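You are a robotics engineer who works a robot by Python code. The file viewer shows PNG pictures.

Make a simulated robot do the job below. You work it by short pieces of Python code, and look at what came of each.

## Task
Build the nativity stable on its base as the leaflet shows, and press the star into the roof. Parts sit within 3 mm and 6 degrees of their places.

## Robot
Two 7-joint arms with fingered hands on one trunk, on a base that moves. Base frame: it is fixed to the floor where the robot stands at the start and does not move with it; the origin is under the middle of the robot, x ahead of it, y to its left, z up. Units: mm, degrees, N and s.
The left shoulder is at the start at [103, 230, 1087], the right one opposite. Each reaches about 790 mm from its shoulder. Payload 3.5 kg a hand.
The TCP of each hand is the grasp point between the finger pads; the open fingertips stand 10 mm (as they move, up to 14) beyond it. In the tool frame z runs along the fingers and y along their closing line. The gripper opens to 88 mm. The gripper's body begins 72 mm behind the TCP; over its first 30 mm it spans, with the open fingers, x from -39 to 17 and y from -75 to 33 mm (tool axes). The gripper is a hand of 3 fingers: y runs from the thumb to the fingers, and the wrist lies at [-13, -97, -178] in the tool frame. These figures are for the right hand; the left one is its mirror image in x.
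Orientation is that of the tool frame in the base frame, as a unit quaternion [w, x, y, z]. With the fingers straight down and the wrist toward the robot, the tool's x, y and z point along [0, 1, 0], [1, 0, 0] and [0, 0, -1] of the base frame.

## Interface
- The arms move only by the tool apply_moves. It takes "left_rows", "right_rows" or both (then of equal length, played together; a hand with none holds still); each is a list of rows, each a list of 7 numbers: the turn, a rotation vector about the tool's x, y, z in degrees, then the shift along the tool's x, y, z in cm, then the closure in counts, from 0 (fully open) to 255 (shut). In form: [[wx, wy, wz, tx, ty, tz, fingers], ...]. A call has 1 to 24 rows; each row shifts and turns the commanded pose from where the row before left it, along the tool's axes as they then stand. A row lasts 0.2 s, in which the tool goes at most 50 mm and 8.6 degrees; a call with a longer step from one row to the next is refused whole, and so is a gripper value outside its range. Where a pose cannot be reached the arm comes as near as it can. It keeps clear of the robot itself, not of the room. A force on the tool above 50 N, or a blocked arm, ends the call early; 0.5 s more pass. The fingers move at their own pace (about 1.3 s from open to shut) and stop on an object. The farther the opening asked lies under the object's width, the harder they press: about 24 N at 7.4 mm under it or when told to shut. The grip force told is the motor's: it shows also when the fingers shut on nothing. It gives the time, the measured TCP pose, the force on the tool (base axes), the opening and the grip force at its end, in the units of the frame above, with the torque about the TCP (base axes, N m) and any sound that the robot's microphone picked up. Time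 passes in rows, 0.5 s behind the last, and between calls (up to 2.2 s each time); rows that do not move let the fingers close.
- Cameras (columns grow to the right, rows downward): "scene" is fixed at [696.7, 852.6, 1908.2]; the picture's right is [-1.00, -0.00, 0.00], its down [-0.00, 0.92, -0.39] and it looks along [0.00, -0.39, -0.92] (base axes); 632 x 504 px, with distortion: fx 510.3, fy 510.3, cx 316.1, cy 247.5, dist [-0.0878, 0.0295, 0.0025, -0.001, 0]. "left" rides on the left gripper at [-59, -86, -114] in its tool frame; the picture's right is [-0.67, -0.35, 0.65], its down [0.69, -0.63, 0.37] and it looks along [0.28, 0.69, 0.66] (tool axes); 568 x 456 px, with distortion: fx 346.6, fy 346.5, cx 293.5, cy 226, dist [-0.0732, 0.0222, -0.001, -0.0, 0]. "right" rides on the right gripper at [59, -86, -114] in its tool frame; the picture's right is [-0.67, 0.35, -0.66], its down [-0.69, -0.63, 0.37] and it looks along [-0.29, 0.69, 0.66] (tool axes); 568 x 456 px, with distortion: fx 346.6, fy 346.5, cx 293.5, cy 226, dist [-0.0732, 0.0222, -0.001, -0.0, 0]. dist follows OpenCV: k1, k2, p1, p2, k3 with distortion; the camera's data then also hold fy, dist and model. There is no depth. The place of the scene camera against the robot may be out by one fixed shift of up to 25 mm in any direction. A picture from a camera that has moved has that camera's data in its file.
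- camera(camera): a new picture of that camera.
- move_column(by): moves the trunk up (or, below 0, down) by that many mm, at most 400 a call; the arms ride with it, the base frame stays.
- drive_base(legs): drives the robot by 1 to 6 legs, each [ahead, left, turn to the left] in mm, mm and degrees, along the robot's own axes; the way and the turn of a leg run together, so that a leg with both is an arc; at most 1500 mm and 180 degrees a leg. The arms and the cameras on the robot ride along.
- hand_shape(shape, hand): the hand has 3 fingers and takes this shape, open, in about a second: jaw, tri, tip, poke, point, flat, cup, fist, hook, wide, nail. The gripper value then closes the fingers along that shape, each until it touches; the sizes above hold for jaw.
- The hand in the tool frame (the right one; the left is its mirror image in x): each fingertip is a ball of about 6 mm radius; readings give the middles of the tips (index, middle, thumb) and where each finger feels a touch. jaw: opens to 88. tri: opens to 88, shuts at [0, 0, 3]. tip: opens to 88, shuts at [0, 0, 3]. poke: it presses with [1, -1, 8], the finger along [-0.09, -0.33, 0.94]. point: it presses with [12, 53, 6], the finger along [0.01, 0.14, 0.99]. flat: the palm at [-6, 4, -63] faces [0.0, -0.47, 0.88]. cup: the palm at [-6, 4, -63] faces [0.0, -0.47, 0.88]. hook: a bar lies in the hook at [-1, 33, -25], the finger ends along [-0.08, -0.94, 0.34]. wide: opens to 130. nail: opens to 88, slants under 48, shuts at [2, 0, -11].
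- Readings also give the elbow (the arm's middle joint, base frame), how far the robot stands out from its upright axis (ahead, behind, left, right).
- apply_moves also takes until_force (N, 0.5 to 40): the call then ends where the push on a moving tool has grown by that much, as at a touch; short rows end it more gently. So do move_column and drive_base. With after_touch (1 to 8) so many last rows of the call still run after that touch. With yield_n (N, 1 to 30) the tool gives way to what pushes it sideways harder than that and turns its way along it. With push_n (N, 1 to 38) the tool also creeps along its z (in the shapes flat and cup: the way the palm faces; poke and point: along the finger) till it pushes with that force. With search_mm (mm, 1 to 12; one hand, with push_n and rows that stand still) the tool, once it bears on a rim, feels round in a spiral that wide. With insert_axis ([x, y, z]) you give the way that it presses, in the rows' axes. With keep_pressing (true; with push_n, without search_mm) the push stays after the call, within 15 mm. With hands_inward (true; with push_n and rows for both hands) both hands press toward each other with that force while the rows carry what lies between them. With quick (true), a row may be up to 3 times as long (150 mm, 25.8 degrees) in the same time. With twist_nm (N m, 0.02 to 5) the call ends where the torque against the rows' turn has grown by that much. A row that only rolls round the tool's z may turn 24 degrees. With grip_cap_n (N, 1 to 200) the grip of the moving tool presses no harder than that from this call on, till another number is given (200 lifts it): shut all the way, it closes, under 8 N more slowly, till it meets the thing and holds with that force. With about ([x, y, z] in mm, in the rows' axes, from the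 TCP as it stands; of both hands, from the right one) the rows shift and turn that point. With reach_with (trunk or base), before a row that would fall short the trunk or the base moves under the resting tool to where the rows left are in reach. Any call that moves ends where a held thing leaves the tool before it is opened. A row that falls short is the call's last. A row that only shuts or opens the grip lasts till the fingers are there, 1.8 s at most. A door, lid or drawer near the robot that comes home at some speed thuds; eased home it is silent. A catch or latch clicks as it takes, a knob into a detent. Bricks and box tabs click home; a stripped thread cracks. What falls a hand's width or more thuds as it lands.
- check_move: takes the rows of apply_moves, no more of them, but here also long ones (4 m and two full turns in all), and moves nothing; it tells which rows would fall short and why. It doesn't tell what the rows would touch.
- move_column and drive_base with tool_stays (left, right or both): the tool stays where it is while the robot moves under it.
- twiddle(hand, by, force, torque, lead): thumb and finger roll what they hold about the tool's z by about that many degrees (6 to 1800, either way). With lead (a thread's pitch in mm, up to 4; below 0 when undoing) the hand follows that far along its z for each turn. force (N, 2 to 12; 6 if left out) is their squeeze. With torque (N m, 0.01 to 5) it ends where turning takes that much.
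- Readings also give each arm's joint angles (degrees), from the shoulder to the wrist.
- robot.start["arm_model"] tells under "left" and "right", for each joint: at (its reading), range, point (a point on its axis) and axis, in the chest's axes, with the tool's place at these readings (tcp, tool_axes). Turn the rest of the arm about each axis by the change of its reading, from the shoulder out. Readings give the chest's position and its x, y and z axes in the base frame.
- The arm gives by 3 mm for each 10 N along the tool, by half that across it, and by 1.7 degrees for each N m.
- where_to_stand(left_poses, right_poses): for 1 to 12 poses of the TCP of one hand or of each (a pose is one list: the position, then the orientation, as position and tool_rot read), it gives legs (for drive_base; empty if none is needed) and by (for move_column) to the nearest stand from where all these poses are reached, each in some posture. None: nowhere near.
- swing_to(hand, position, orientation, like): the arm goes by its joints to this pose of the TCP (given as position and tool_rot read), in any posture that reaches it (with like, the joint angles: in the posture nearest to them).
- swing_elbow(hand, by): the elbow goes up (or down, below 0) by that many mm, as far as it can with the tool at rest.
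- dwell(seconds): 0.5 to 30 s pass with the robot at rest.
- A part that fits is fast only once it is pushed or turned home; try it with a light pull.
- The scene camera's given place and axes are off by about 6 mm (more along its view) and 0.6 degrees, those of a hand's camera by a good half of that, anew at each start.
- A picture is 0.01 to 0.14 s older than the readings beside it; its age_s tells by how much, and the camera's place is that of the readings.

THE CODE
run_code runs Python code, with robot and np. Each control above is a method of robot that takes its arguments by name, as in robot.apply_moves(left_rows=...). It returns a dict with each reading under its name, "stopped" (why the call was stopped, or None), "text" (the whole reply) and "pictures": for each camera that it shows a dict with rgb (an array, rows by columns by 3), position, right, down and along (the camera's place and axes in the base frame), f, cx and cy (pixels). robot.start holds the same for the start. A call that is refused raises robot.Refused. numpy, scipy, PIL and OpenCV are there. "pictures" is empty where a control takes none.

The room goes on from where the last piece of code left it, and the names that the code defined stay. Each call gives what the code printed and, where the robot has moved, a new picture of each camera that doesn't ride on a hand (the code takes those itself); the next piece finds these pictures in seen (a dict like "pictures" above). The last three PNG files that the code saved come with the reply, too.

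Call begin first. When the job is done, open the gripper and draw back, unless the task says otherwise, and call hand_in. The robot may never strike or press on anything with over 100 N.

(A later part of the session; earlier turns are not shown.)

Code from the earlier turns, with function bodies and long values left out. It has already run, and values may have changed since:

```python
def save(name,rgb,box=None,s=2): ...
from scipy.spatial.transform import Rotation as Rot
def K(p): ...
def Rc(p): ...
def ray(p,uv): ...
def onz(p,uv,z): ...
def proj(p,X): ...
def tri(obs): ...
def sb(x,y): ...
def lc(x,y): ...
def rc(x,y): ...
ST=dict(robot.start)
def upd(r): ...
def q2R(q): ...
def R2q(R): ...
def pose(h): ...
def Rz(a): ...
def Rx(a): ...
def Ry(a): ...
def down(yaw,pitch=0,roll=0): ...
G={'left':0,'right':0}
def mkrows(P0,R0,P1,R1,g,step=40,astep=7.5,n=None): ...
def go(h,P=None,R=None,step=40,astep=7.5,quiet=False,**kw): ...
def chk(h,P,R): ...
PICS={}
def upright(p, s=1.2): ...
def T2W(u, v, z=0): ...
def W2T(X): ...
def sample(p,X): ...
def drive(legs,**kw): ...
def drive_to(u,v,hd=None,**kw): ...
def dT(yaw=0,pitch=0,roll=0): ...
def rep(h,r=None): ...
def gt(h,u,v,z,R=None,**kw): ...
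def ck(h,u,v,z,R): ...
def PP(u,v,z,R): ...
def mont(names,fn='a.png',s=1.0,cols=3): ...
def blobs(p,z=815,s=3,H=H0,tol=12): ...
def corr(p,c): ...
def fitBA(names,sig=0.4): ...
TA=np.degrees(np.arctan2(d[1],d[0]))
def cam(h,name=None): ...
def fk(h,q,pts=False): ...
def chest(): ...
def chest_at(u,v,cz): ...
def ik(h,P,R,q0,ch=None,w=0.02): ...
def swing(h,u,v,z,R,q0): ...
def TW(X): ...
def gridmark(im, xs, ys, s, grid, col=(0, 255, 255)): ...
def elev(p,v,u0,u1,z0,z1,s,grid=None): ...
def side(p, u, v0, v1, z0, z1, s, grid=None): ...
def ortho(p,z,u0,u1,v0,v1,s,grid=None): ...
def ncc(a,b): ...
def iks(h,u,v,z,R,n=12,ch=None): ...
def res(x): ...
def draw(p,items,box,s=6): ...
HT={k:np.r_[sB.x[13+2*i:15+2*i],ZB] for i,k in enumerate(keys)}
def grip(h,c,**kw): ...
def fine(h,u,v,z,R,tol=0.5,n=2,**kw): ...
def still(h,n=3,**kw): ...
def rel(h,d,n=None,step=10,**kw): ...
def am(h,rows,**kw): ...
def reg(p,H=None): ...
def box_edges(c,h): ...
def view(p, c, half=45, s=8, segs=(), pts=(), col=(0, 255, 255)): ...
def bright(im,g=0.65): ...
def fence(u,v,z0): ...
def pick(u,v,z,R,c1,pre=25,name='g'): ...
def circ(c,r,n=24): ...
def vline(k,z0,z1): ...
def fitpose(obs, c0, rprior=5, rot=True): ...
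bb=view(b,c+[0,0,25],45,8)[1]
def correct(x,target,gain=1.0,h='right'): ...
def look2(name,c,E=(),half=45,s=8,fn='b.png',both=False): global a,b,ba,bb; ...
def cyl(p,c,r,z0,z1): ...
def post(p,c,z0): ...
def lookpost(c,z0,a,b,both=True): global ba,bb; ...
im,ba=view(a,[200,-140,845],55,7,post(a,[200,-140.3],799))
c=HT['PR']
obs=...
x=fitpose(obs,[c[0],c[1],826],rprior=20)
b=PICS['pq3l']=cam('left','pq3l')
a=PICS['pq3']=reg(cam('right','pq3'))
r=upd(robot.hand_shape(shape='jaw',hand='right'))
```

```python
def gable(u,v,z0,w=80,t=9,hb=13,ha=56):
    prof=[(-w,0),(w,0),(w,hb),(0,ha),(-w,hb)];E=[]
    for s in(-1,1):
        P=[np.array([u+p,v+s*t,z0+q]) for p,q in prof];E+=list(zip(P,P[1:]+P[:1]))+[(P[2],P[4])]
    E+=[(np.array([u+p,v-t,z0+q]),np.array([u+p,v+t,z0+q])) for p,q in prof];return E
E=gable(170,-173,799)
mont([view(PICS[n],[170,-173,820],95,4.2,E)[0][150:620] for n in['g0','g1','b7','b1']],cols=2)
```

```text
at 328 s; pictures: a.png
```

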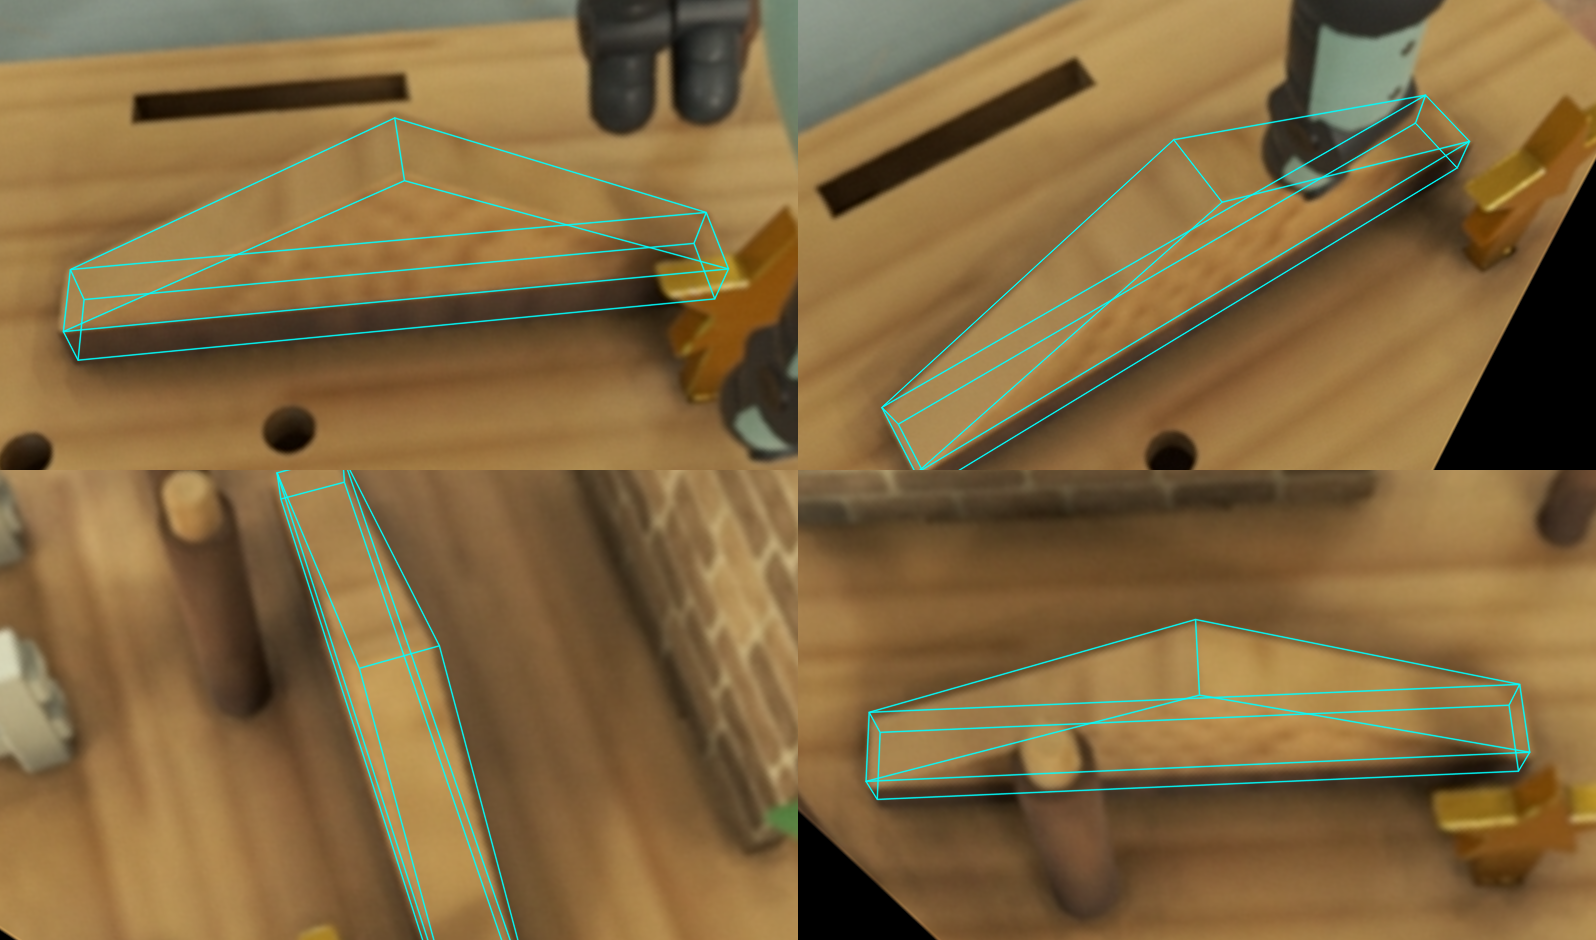

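```python
RG=dT(0)
ck('right',499,-73,960,RG)
Pg,Rg=pick(171,-173,833,RG,170,pre=40,name='gg')
rel('right',[0,0,16],step=3,until_force=10)
r=rel('right',[0,0,40],step=10); cam('right','gg2'); print(r['right_touch'])
mont(['gg0','gg1','gg2'],cols=3,s=1)
```

```text
every row is in reach
right fingertips at the last pose, as now bent (base frame): [[768.0, 592.0, 958.0], [755.0, 588.0, 958.0], [749.0, 648.0, 958.0]]
right T [ 171.59 -172.48  873.4 ] yaw -0.0 z [   -4.     2. -1000.] F [-0.34 -0.12 -0.9 ] Tq [0.04, -0.01, -0.01] open 46.2 grip 0.1 | stop: None
right T [ 168.51 -173.67  832.4 ] yaw -0.1 z [   -4.     0. -1000.] F [ 0.61 -0.46  0.7 ] Tq [0.0, -0.01, 0.02] open 46.2 grip 0.1 | stop: None
right T [ 168.51 -173.67  832.3 ] yaw -0.1 z [   -4.     0. -1000.] F [ 0.46  0.2  -1.3 ] Tq [-0.02, 0.0, 0.03] open 28.3 grip 0.0 | stop: None
right T [ 168.48 -173.77  832.1 ] yaw -0.1 z [   -4.     0. -1000.] F [-0.15  1.07  0.1 ] Tq [0.0, 0.01, 0.02] open 11.7 grip 24.0 | stop: None
right T [ 168.46 -173.87  832.2 ] yaw -0.1 z [   -4.     0. -1000.] F [-0.46 -0.61 -0.5 ] Tq [0.05, 0.01, 0.0] open 10.7 grip 23.5 | stop: None
[[8.5, 6.6, 2.2], [-8.7, 8.6, 3.5], [0.5, -9.8, 2.6]] [-0.25, 0.18, 0.17]
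right T [ 171.08 -173.69  848.6 ] yaw -0.1 z [   -4.     0. -1000.] F [-1.02 -0.78 -1.1 ] Tq [0.0, 0.01, 0.0] open 10.6 grip 23.8 | stop: None
right T [ 168.55 -172.66  888.9 ] yaw -0.1 z [   -4.    -1. -1000.] F [ 0.66 -0.27  0.  ] Tq [-0.01, -0.02, 0.03] open 10.0 grip 24.4 | stop: None
[[7.5, 8.3, 3.7], [-9.5, 9.8, 3.8], [0.0, -9.0, 2.1]]
at 340 s; pictures: scene, a.png
```

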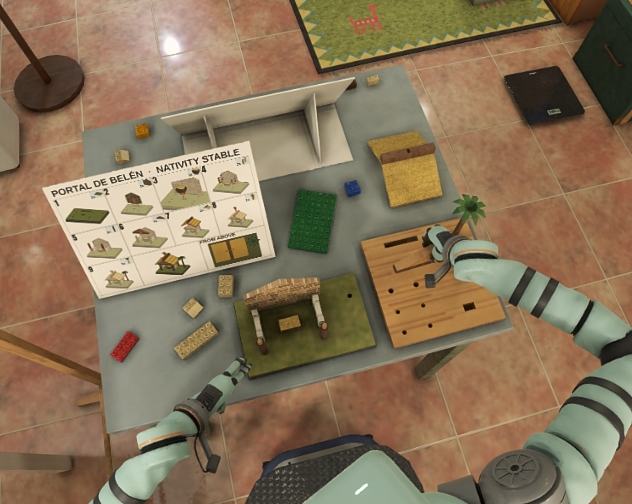

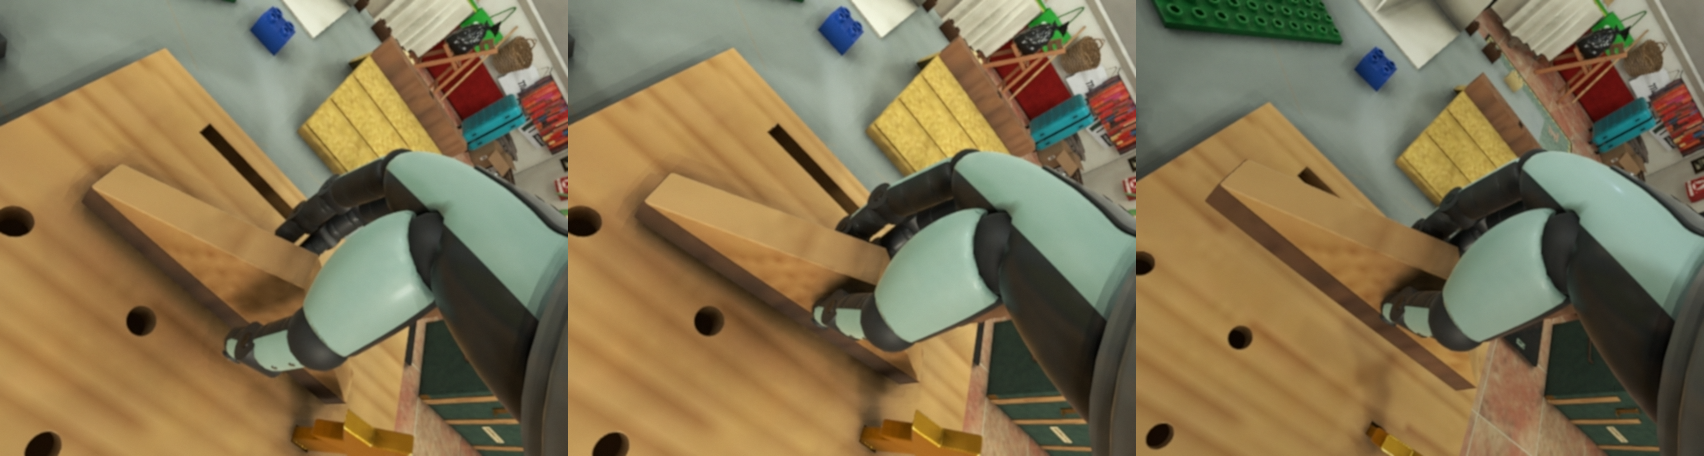

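```python
gt('right',175,-165,980,RG,step=20)
ck('left',690,-60,930,dT(-55,60))
ck('right',470,-140,1040,RG)
```

```text
right T [ 176.08 -165.56  979.9 ] yaw 0.3 z [    6.    -3. -1000.] F [ 0.56 -0.24 -0.8 ] Tq [0.0, -0.01, 0.03] open 10.4 grip 24.1 | stop: None
every row is in reach
left fingertips at the last pose, as now bent (base frame): [[916.0, 659.0, 972.0], [926.0, 648.0, 972.0], [953.0, 693.0, 886.0]]
every row is in reach
right fingertips at the last pose, as now bent (base frame): [[754.0, 533.0, 1037.0], [738.0, 532.0, 1037.0], [745.0, 557.0, 1038.0]]
at 341 s; pictures: scene
```

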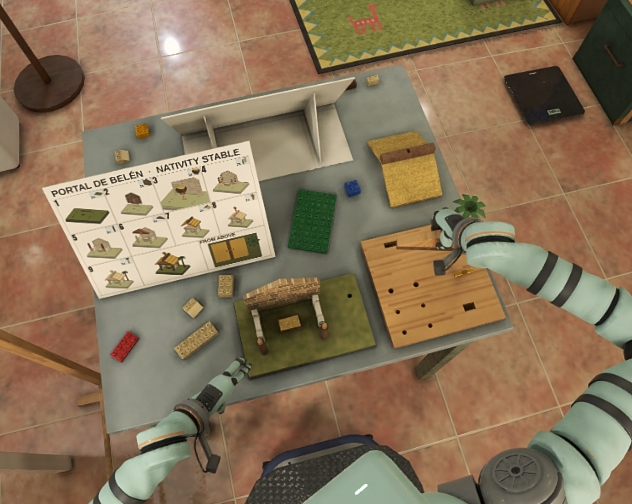

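```python
cam('right','gg3');print(ST['right_touch'],ST['right_fingertips'])
mont(['gg2','gg3'],cols=2,s=1.4)
save('b.png',seen['scene']['rgb'],(370,200,500,300),7)
```

```text
[[7.0, 9.1, 2.7], [-7.3, 6.8, 2.9], [3.5, -8.9, 2.3]] [[6.0, 12.1, 3.1], [-9.4, 9.6, 2.8], [2.8, -13.7, 2.3]]
at 341 s; pictures: a.png, b.png
```

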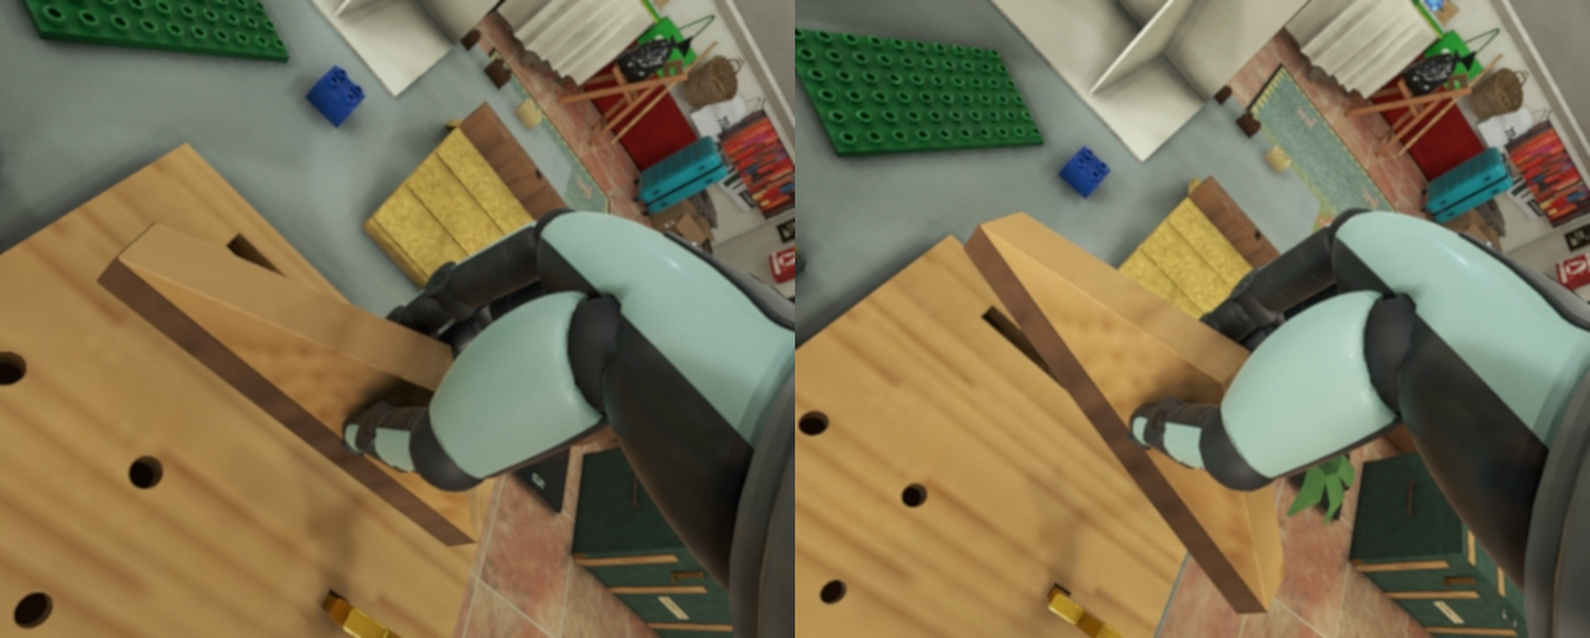

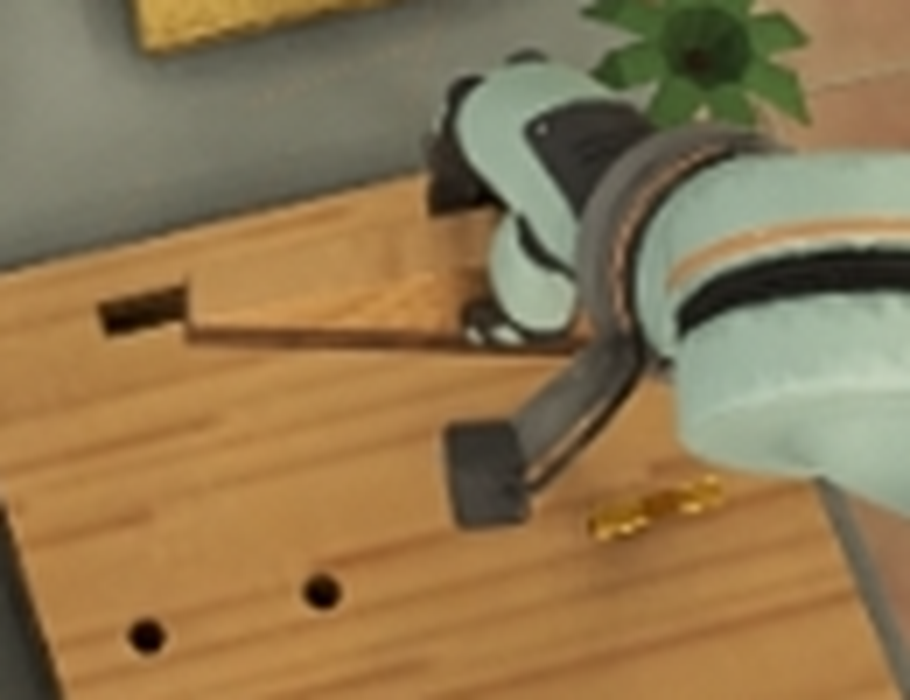

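```python
a=PICS['gg3']
def ms(x,y): return (x/1.4-568+0.14-0.29,y/1.4-0.14)
obs=[(a,ms(965,247),(80,9,0)),(a,ms(980,224),(80,9,13)),(a,ms(1022,212),(80,-9,13)),(a,ms(1236,612),(-80,9,0)),(a,ms(1268,611),(-80,9,13))]
x=fitpose(obs,[175,-165,947],rprior=100)
def xf(E,x):
    R=Rot.from_rotvec(x[3:],degrees=True).as_matrix();return [(x[:3]+R@p,x[:3]+R@q) for p,q in E]
mont([view(a,[175,-165,965],95,4.5,xf(gable(0,0,0),x))[0]],cols=1)
rep('right')
```

```text
pos [ 175.61 -164.07  948.56] rot [  5.67   0.49 -14.96] rms px 0.83
right T [ 176.08 -165.56  979.9 ] yaw 0.3 z [    6.    -3. -1000.] F [ 0.56 -0.24 -0.8 ] Tq [0.0, -0.01, 0.03] open 10.4 grip 24.1 | stop: None
at 341 s; pictures: a.png
```

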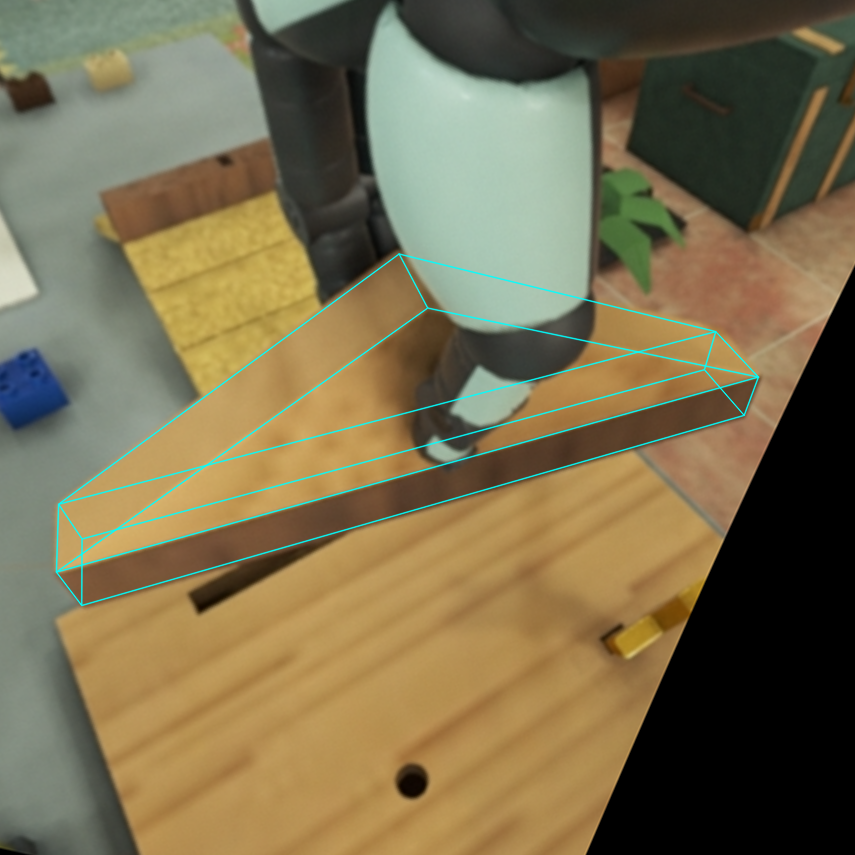

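```python
def correct(x,target,gain=1.0,h='right',step=3,astep=1.5,**kw):
    P,R=pose(h);Pt=W2T(P);Ri=Rot.from_rotvec(-gain*x[3:],degrees=True).as_matrix()
    Pn=np.array(target)+Ri@(Pt-x[:3]);Rn=Rz(TA)@Ri@Rz(-TA)@R
    print('to',Pn);return go(h,T2W(*Pn),Rn,step=step,astep=astep,**kw)
r=correct(x,[200,-190,822],step=15,astep=3); print(r['right_touch'],r['right_fingertips'])
a=cam('right','gg4')
im,ba=view(a,[200,-190,840],95,6,gable(200,-190,822));mont([im],cols=1)
```

```text
to [ 200.17 -188.28  853.33]
right T [ 201.99 -187.83  852.6 ] yaw 15.1 z [  25. -100. -995.] F [ 0.05  0.61 -0.8 ] Tq [-0.03, -0.01, 0.01] open 10.6 grip 23.8 | stop: None
[[8.6, 7.0, 2.3], [-9.0, 8.8, 3.0], [-0.2, -10.4, 2.6]] [[7.9, 9.8, 3.2], [-8.1, 11.5, 3.6], [0.6, -14.4, 2.4]]
at 344 s; pictures: scene, a.png
```

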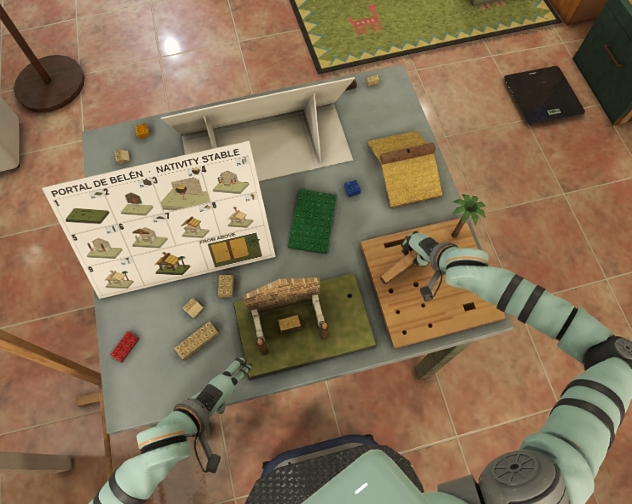

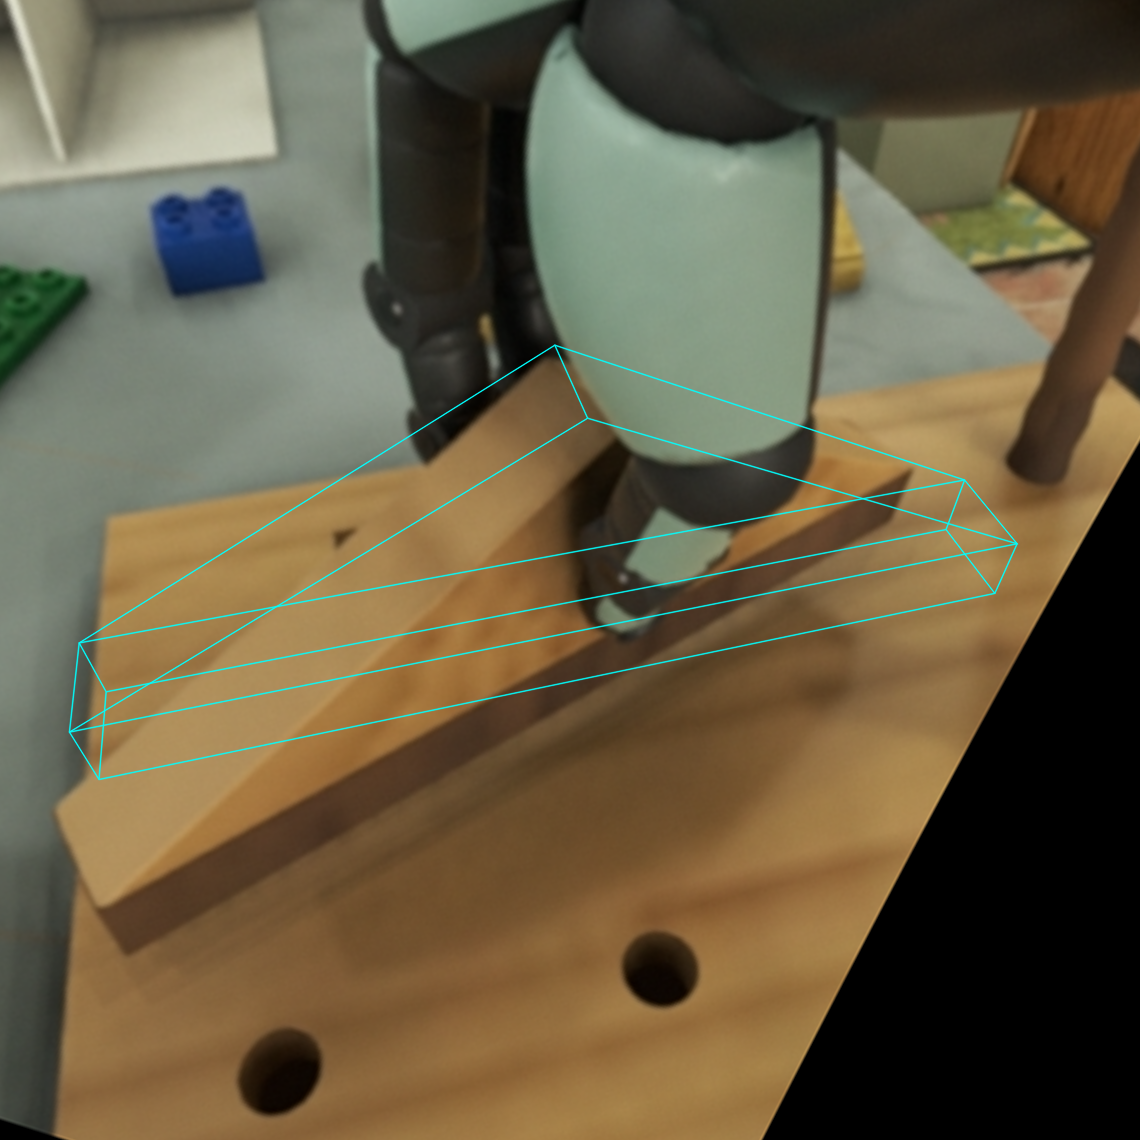

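```python
r=rel('right',[-3,0,-26],step=3,until_force=3)
a=cam('right','gg5')
if r['stopped']:
    grip('right',215); still('right',3); cam('right','gg6')
    grip('right',130)
cam('right','gg7')
mont(['gg5','gg6','gg7'],cols=3)
```

```text
> stopped in row 9 (right hand): the force on the tool changed by as much as was asked; the commanded pose now lies on the row's line, as far along as the tool got
right T [ 198.18 -189.05  832.3 ] yaw 15.1 z [  25. -100. -995.] F [-0.36 -0.22  0.1 ] Tq [0.01, 0.02, 0.02] open 11.6 grip 24.2 | stop: stopped in row 9 (right hand): the force on the tool changed by as much as was asked; the commanded pose now lies on the row's line, as far along as the tool got
right T [ 198.4  -189.01  832.6 ] yaw 15.1 z [  25. -100. -995.] F [-0.29  0.07  0.4 ] Tq [0.04, 0.02, 0.04] open 16.2 grip 0.9 | stop: None
right T [ 198.38 -189.1   832.6 ] yaw 15.1 z [  25. -100. -995.] F [ 0.85 -0.31 -0.7 ] Tq [-0.01, -0.01, 0.01] open 14.6 grip 4.4 | stop: None
right T [ 198.4  -189.01  832.6 ] yaw 15.1 z [  25. -100. -995.] F [-0.56 -0.17  0.1 ] Tq [-0.01, -0.01, -0.02] open 41.6 grip 0.0 | stop: None
at 349 s; pictures: scene, a.png
```

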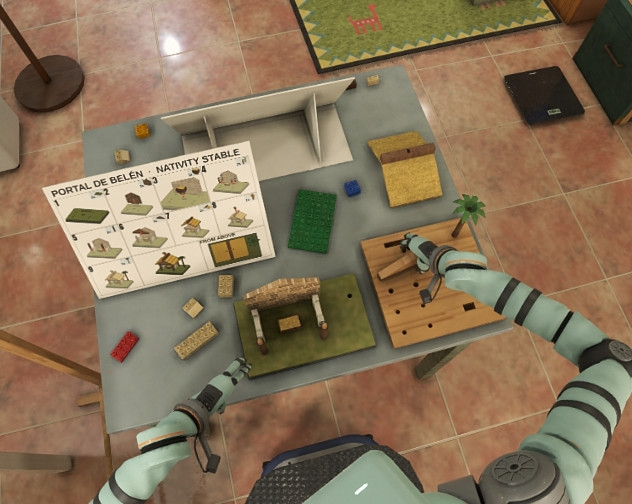

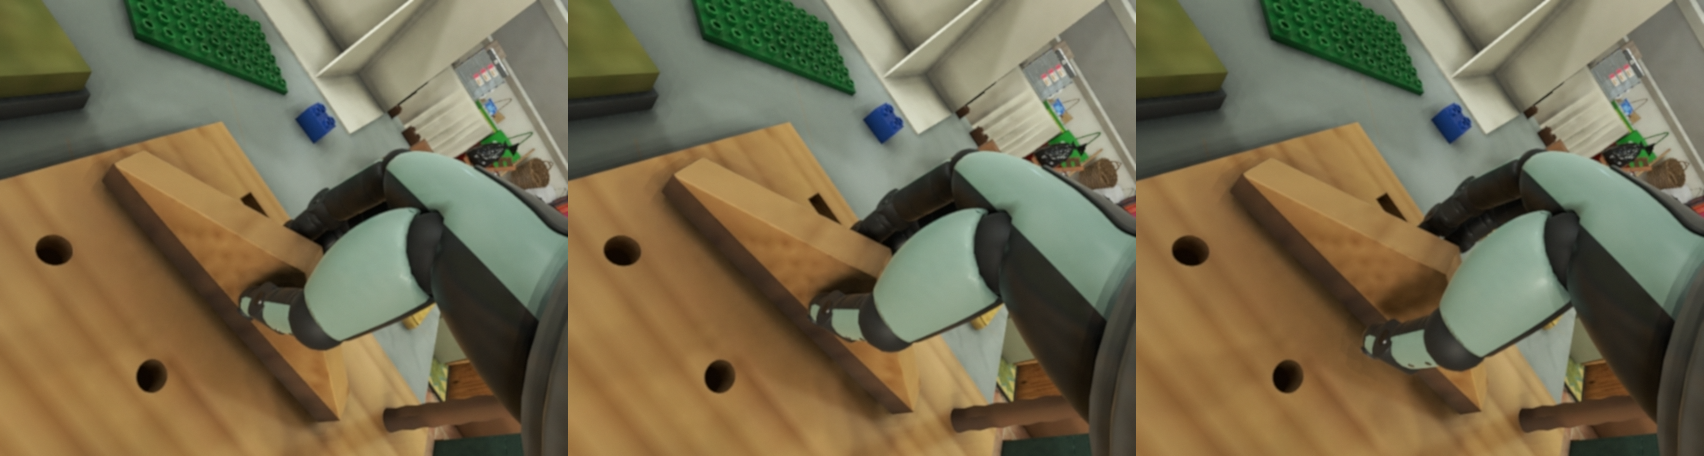

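```python
a=PICS['gg7']
obs=[(a,(1231-1136,187),(80,9,0)),(a,(1245-1136,172),(80,9,13)),(a,(1272-1136,158),(80,-9,13)),(a,(1463-1136,412),(-80,9,0)),(a,(1480-1136,410),(-80,9,13))]
x=fitpose(obs,[198,-189,799],rprior=100)
RG2=dT(x[5]); off=Rz(x[5])@np.array([1.5,0,0])
fine('right',x[0]+off[0],x[1]+off[1],832,RG2,astep=3)
cam('right','gh0')
grip('right',190);grip('right',226);r=still('right',5);print(r.get('right_touch'),r['right_fingertips']);cam('right','gh1')
mont(['gh0','gh1'],cols=2,s=1.3)
```

```text
pos [ 199.29 -190.01  799.84] rot [3.82 0.65 9.94] rms px 0.97
right T [ 200.73 -188.76  832.2 ] yaw 9.8 z [    6.    -0. -1000.] F [ 0.24  0.15 -0.5 ] Tq [-0.01, -0.03, -0.01] open 41.5 grip 0.1 | stop: None
right T [ 200.73 -188.76  832.6 ] yaw 9.8 z [    6.    -0. -1000.] F [ 0.39  0.73 -0.1 ] Tq [0.0, 0.0, 0.0] open 21.9 grip 0.1 | stop: None
right T [ 200.66 -188.64  832.4 ] yaw 9.8 z [    6.    -0. -1000.] F [-0.75 -0.54  0.5 ] Tq [-0.01, -0.01, 0.0] open 14.4 grip 18.9 | stop: None
right T [ 200.73 -188.76  832.4 ] yaw 9.8 z [    6.    -0. -1000.] F [ 0.32 -0.8  -0.3 ] Tq [0.04, 0.0, 0.0] open 14.6 grip 15.2 | stop: None
[[5.0, 9.0, 3.3], [-9.1, 9.3, 3.2], [1.0, -8.5, 1.8]] [[5.3, 11.8, 2.5], [-9.5, 13.6, 3.1], [1.5, -12.9, 2.4]]
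at 355 s; pictures: scene, a.png
```

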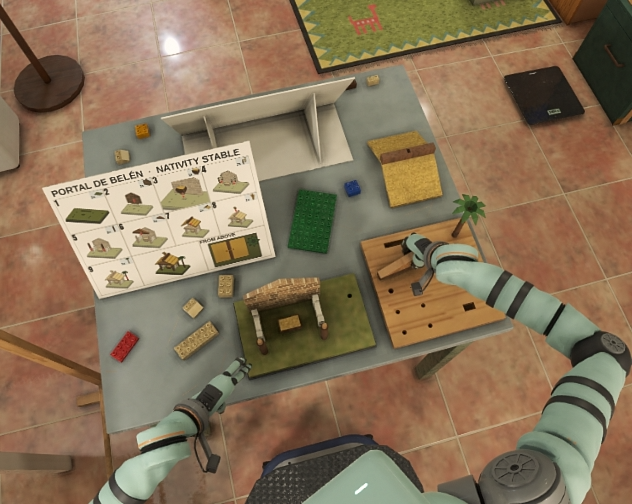

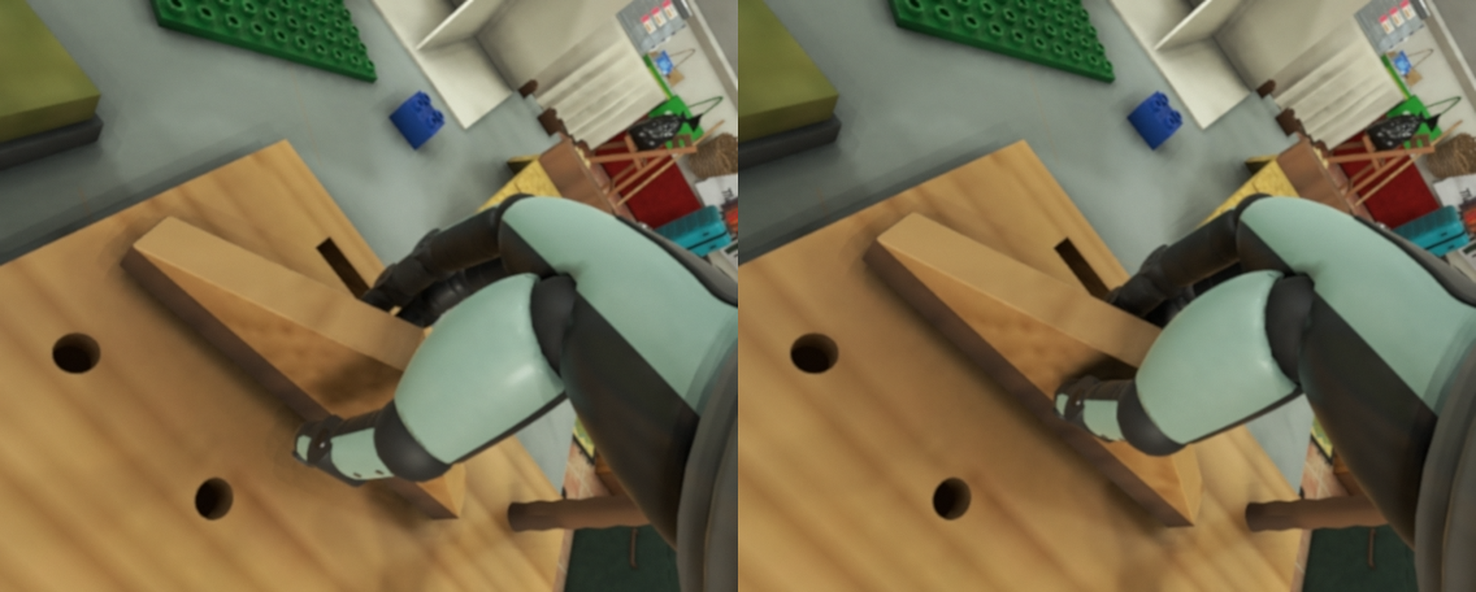

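```python
rel('right',[0,0,8],step=3)
L=[]
for i in range(6):
    r=upd(robot.dwell(seconds=1.0));L.append(cam('right')['rgb'][130:430,50:400]);print(r['right_opening'],r['right_grip_force'],r['right_touch'])
mont(L,cols=3,s=1.5)
```

```text
right T [ 200.68 -188.95  841.3 ] yaw 9.8 z [    6.    -0. -1000.] F [ 0.12  0.07 -0.6 ] Tq [0.03, 0.03, 0.0] open 14.6 grip 15.2 | stop: None
14.6 15.8 [[6.3, 9.0, 2.9], [-10.1, 9.3, 3.1], [-0.2, -8.5, 2.4]]
14.6 14.9 [[6.2, 9.4, 3.3], [-10.1, 9.7, 2.2], [0.8, -8.9, 2.7]]
14.6 14.7 [[6.1, 9.1, 3.3], [-10.4, 9.3, 3.7], [-0.3, -9.1, 2.7]]
14.6 15.0 [[6.0, 8.4, 2.6], [-10.8, 9.5, 3.3], [0.6, -8.9, 2.3]]
14.6 15.3 [[5.9, 9.4, 2.3], [-10.2, 8.9, 3.7], [0.3, -8.9, 1.8]]
14.9 17.0 [[4.5, 8.6, 3.1], [-10.6, 9.2, 3.3], [-0.6, -8.7, 1.3]]
at 362 s; pictures: scene, a.png
```

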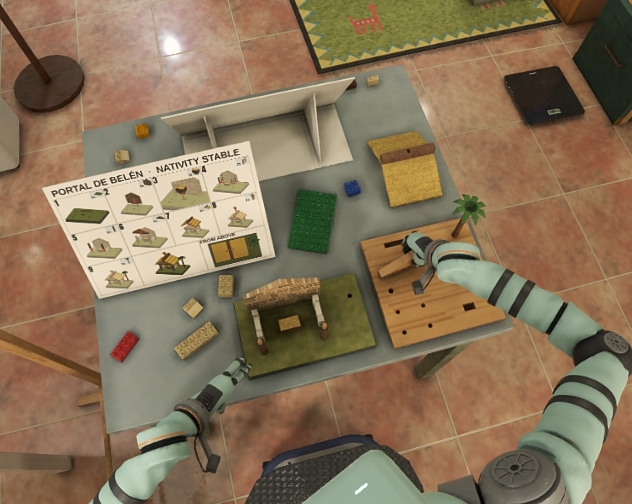

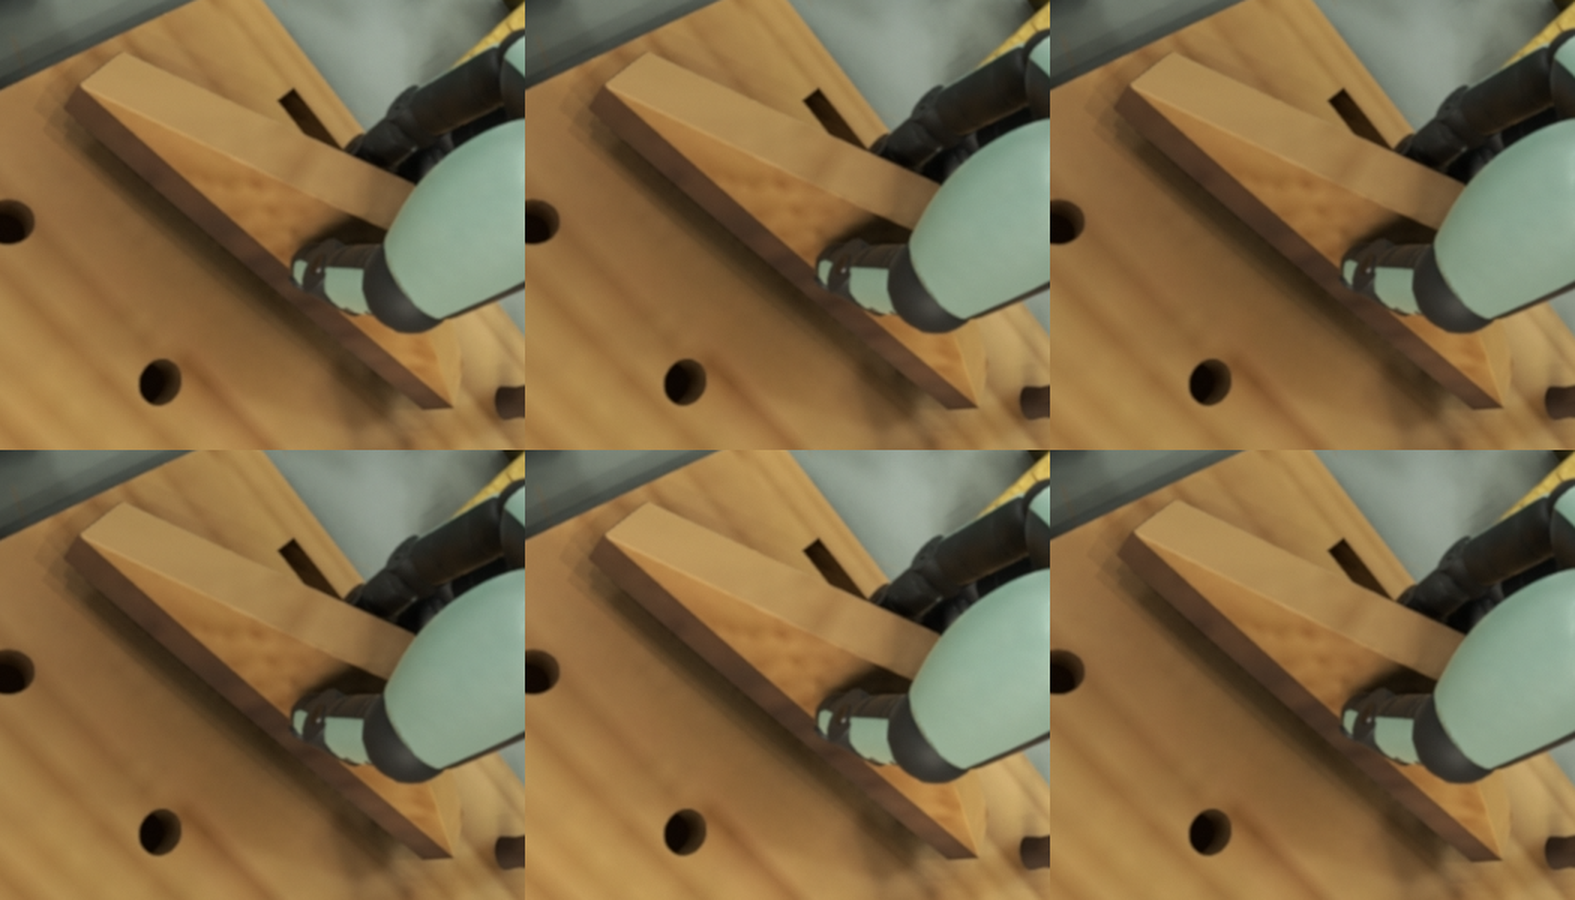

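```python
gt('right',205,-185,980,RG,step=20)
gt('left',700,-40,930,dT(-55,30))
gt('left',690,-60,930,dT(-55,60))
gt('right',470,-140,1040,RG,step=25)
a=cam('right','gu0');b=cam('left','gu0l')
mont([a['rgb'],b['rgb']],cols=2,s=1.3)
im,bb=view(b,[470,-140,1010],90,7);mont([bright(im)],'b.png',cols=1)
```

```text
right T [ 205.91 -183.24  979.6 ] yaw 0.3 z [   -2.     0. -1000.] F [0.1  0.39 0.  ] Tq [-0.02, 0.01, -0.01] open 15.0 grip 16.0 | stop: None
left T [699.47 -40.44 930.3 ] yaw -54.9 z [-412. -287. -865.] F [ 0.07 -0.12  0.  ] Tq [-0.02, 0.0, -0.01] open 87.8 grip 0.0 | stop: None
left T [690.23 -58.65 928.3 ] yaw -55.5 z [-710. -496. -499.] F [ 0.49 -0.12 -0.9 ] Tq [-0.01, -0.01, -0.03] open 87.8 grip 0.0 | stop: None
right T [ 471.9  -143.69 1039.9 ] yaw -0.2 z [    4.    -0. -1000.] F [ 0.61 -0.05  0.2 ] Tq [-0.01, -0.03, 0.0] open 14.8 grip 15.5 | stop: None
at 369 s; pictures: scene, a.png, b.png
```

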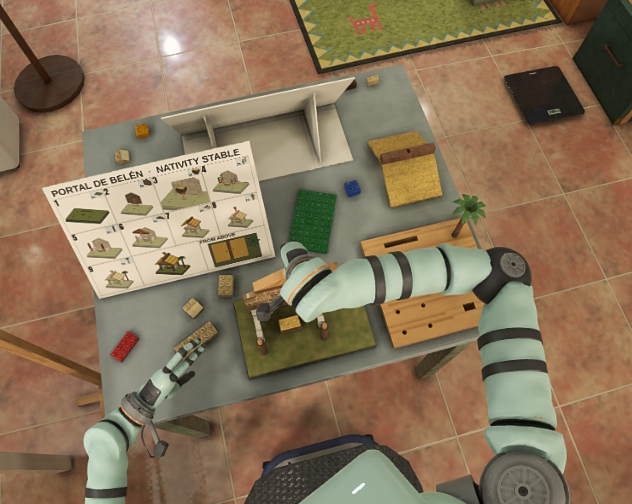

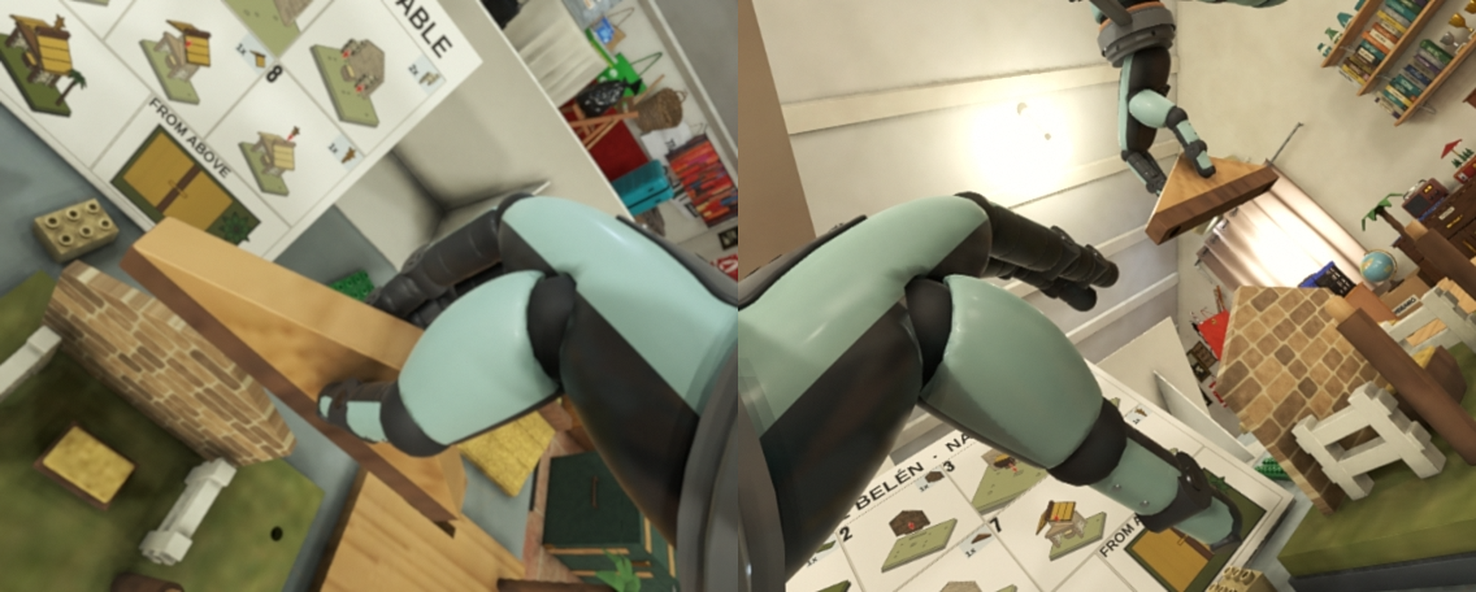

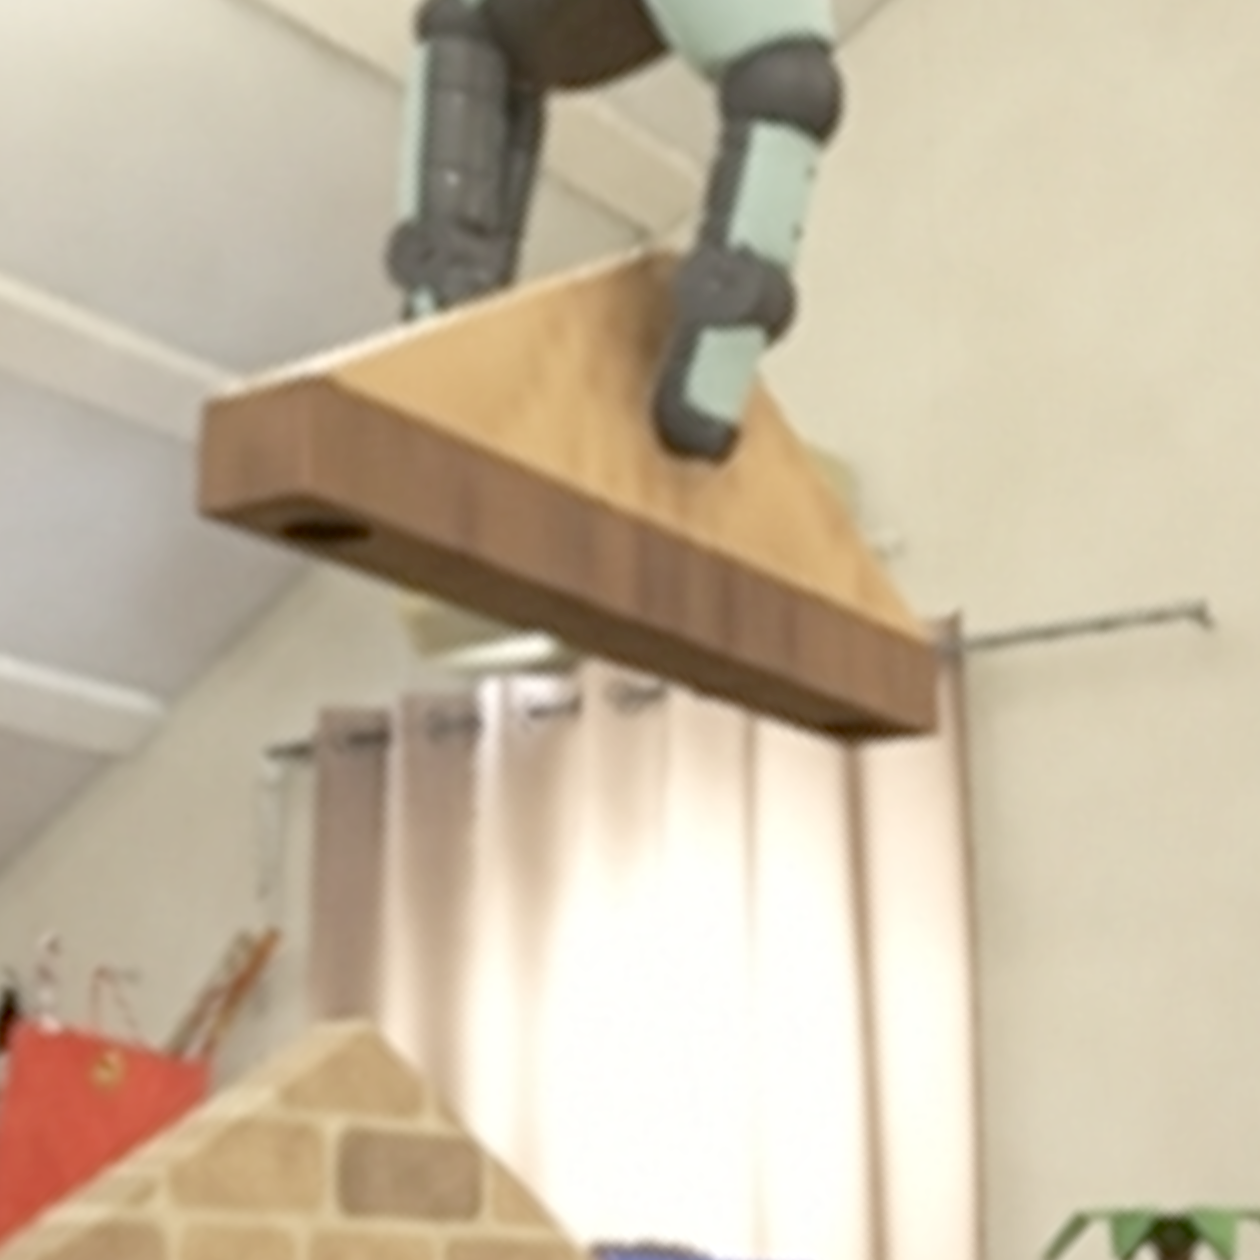

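```python
hb=14
obs=[(b,bb(*uv),m) for uv,m in[((199,514),(80,-9,0)),((305,491),(80,9,0)),((322,376),(80,9,hb)),((203,401),(80,-9,hb)),((935,733),(-80,9,0)),((935,645),(-80,9,hb)),((850,741),(-80,-9,0)),((322,529),(66.2,0,0)),((850,728),(-66.2,0,0))]]
def m13(x,y): return (x/1.3-.12,y/1.3-.12)
obs+=[(a,m13(*uv),m) for uv,m in[((121,263),(80,9,0)),((135,243),(80,9,hb)),((168,217),(80,-9,hb)),((459,532),(-80,9,hb))]]
x=fitpose(obs,[470,-140,1007],rprior=100)
R=Rot.from_rotvec(x[3:],degrees=True).as_matrix()
print([np.round(proj(p,T2W(*(x[:3]+R@np.array(m,float))))[0]-uv,1) for p,uv,m in obs])
cg=(HT['PL']+HT['PR'])/2;print(cg, HT['PL']-HT['PR'])
correct(x,[cg[0],cg[1],935],step=15)
gt('left',680,-50,900,dT(-50,55))
```

```text
pos [ 468.53 -140.93 1008.82] rot [-1.65 -0.17 -0.38] rms px 1.51
[array([-0.9,  0.4]), array([-0.4, -0. ]), array([-1.1,  1.2]), array([-0.3,  0.4]), array([ 2.1, -1.5]), array([ 2.7, -0.9]), array([ 1.4, -0.2]), array([ 0.1, -0.2]), array([ 1.2, -1.5]), array([-0.5,  0.8]), array([-2.6,  2. ]), array([ 2.8, -2.3]), array([ 1.3, -3. ])]
[499.16 -72.79 806.29] [132.46   0.42   0.  ]
to [502.64 -76.42 965.98]
right T [499.68 -75.57 965.1 ] yaw 0.1 z [   -3.    27. -1000.] F [ 0.65  0.15 -0.8 ] Tq [0.03, -0.02, 0.0] open 13.8 grip 12.9 | stop: None
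left T [679.36 -50.09 901.7 ] yaw -49.8 z [-626. -526. -575.] F [-0.17 -0.27 -0.6 ] Tq [-0.01, -0.02, 0.0] open 87.8 grip 0.0 | stop: None
at 373 s; pictures: scene
```

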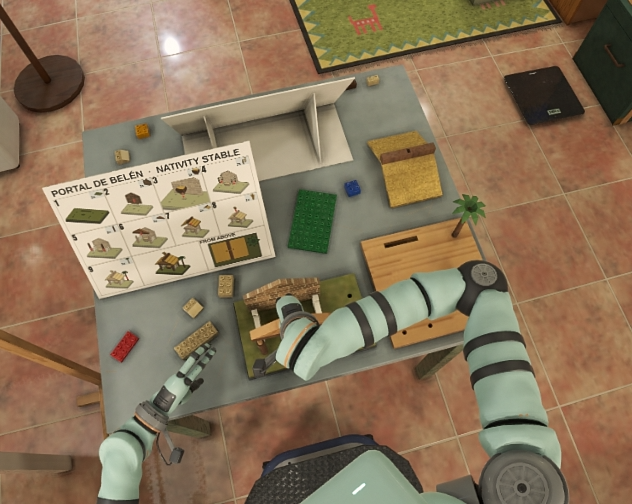

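```python
def gable(u,v,z0,w=80,t=9,hb=14,ha=57):
    prof=[(-w,0),(w,0),(w,hb),(0,ha),(-w,hb)];E=[]
    for s in(-1,1):
        P=[np.array([u+p,v+s*t,z0+q]) for p,q in prof];E+=list(zip(P,P[1:]+P[:1]))+[(P[2],P[4])]
    E+=[(np.array([u+p,v-t,z0+q]),np.array([u+p,v+t,z0+q])) for p,q in prof];return E
rel('right',[2,-0.5,-23],step=6)
def lookg(name,z0,ov=True):
    global a,b,ba,bb
    a=cam('right',name);b=cam('left',name+'l')
    ims=[]
    for q in(a,b):
        E=gable(cg[0],cg[1],z0)+post(q,HT['PL'],807.5)+post(q,HT['PR'],807.5)
        ims.append([view(q,[cg[0],cg[1],895],100,7.5,e)[0][400:1050] for e in(E,())])
    ba=view(a,[cg[0],cg[1],895],100,7.5)[1];bb=view(b,[cg[0],cg[1],895],100,7.5)[1]
    mont([bright(i,.8) for i in ims[0]],'a.png',cols=1);mont([bright(i,.8) for i in ims[1]],'b.png',cols=1)
lookg('gp0',911)
print(W2T(a['position']),W2T(b['position']))
```

```text
right T [501.64 -74.72 941.3 ] yaw 0.1 z [   -3.    25. -1000.] F [ 0.34  0.12 -0.3 ] Tq [0.02, 0.0, 0.0] open 13.8 grip 12.4 | stop: None
[ 558.86    8.14 1059.51] [749.28  82.6  897.55]
at 374 s; pictures: scene, a.png, b.png
```

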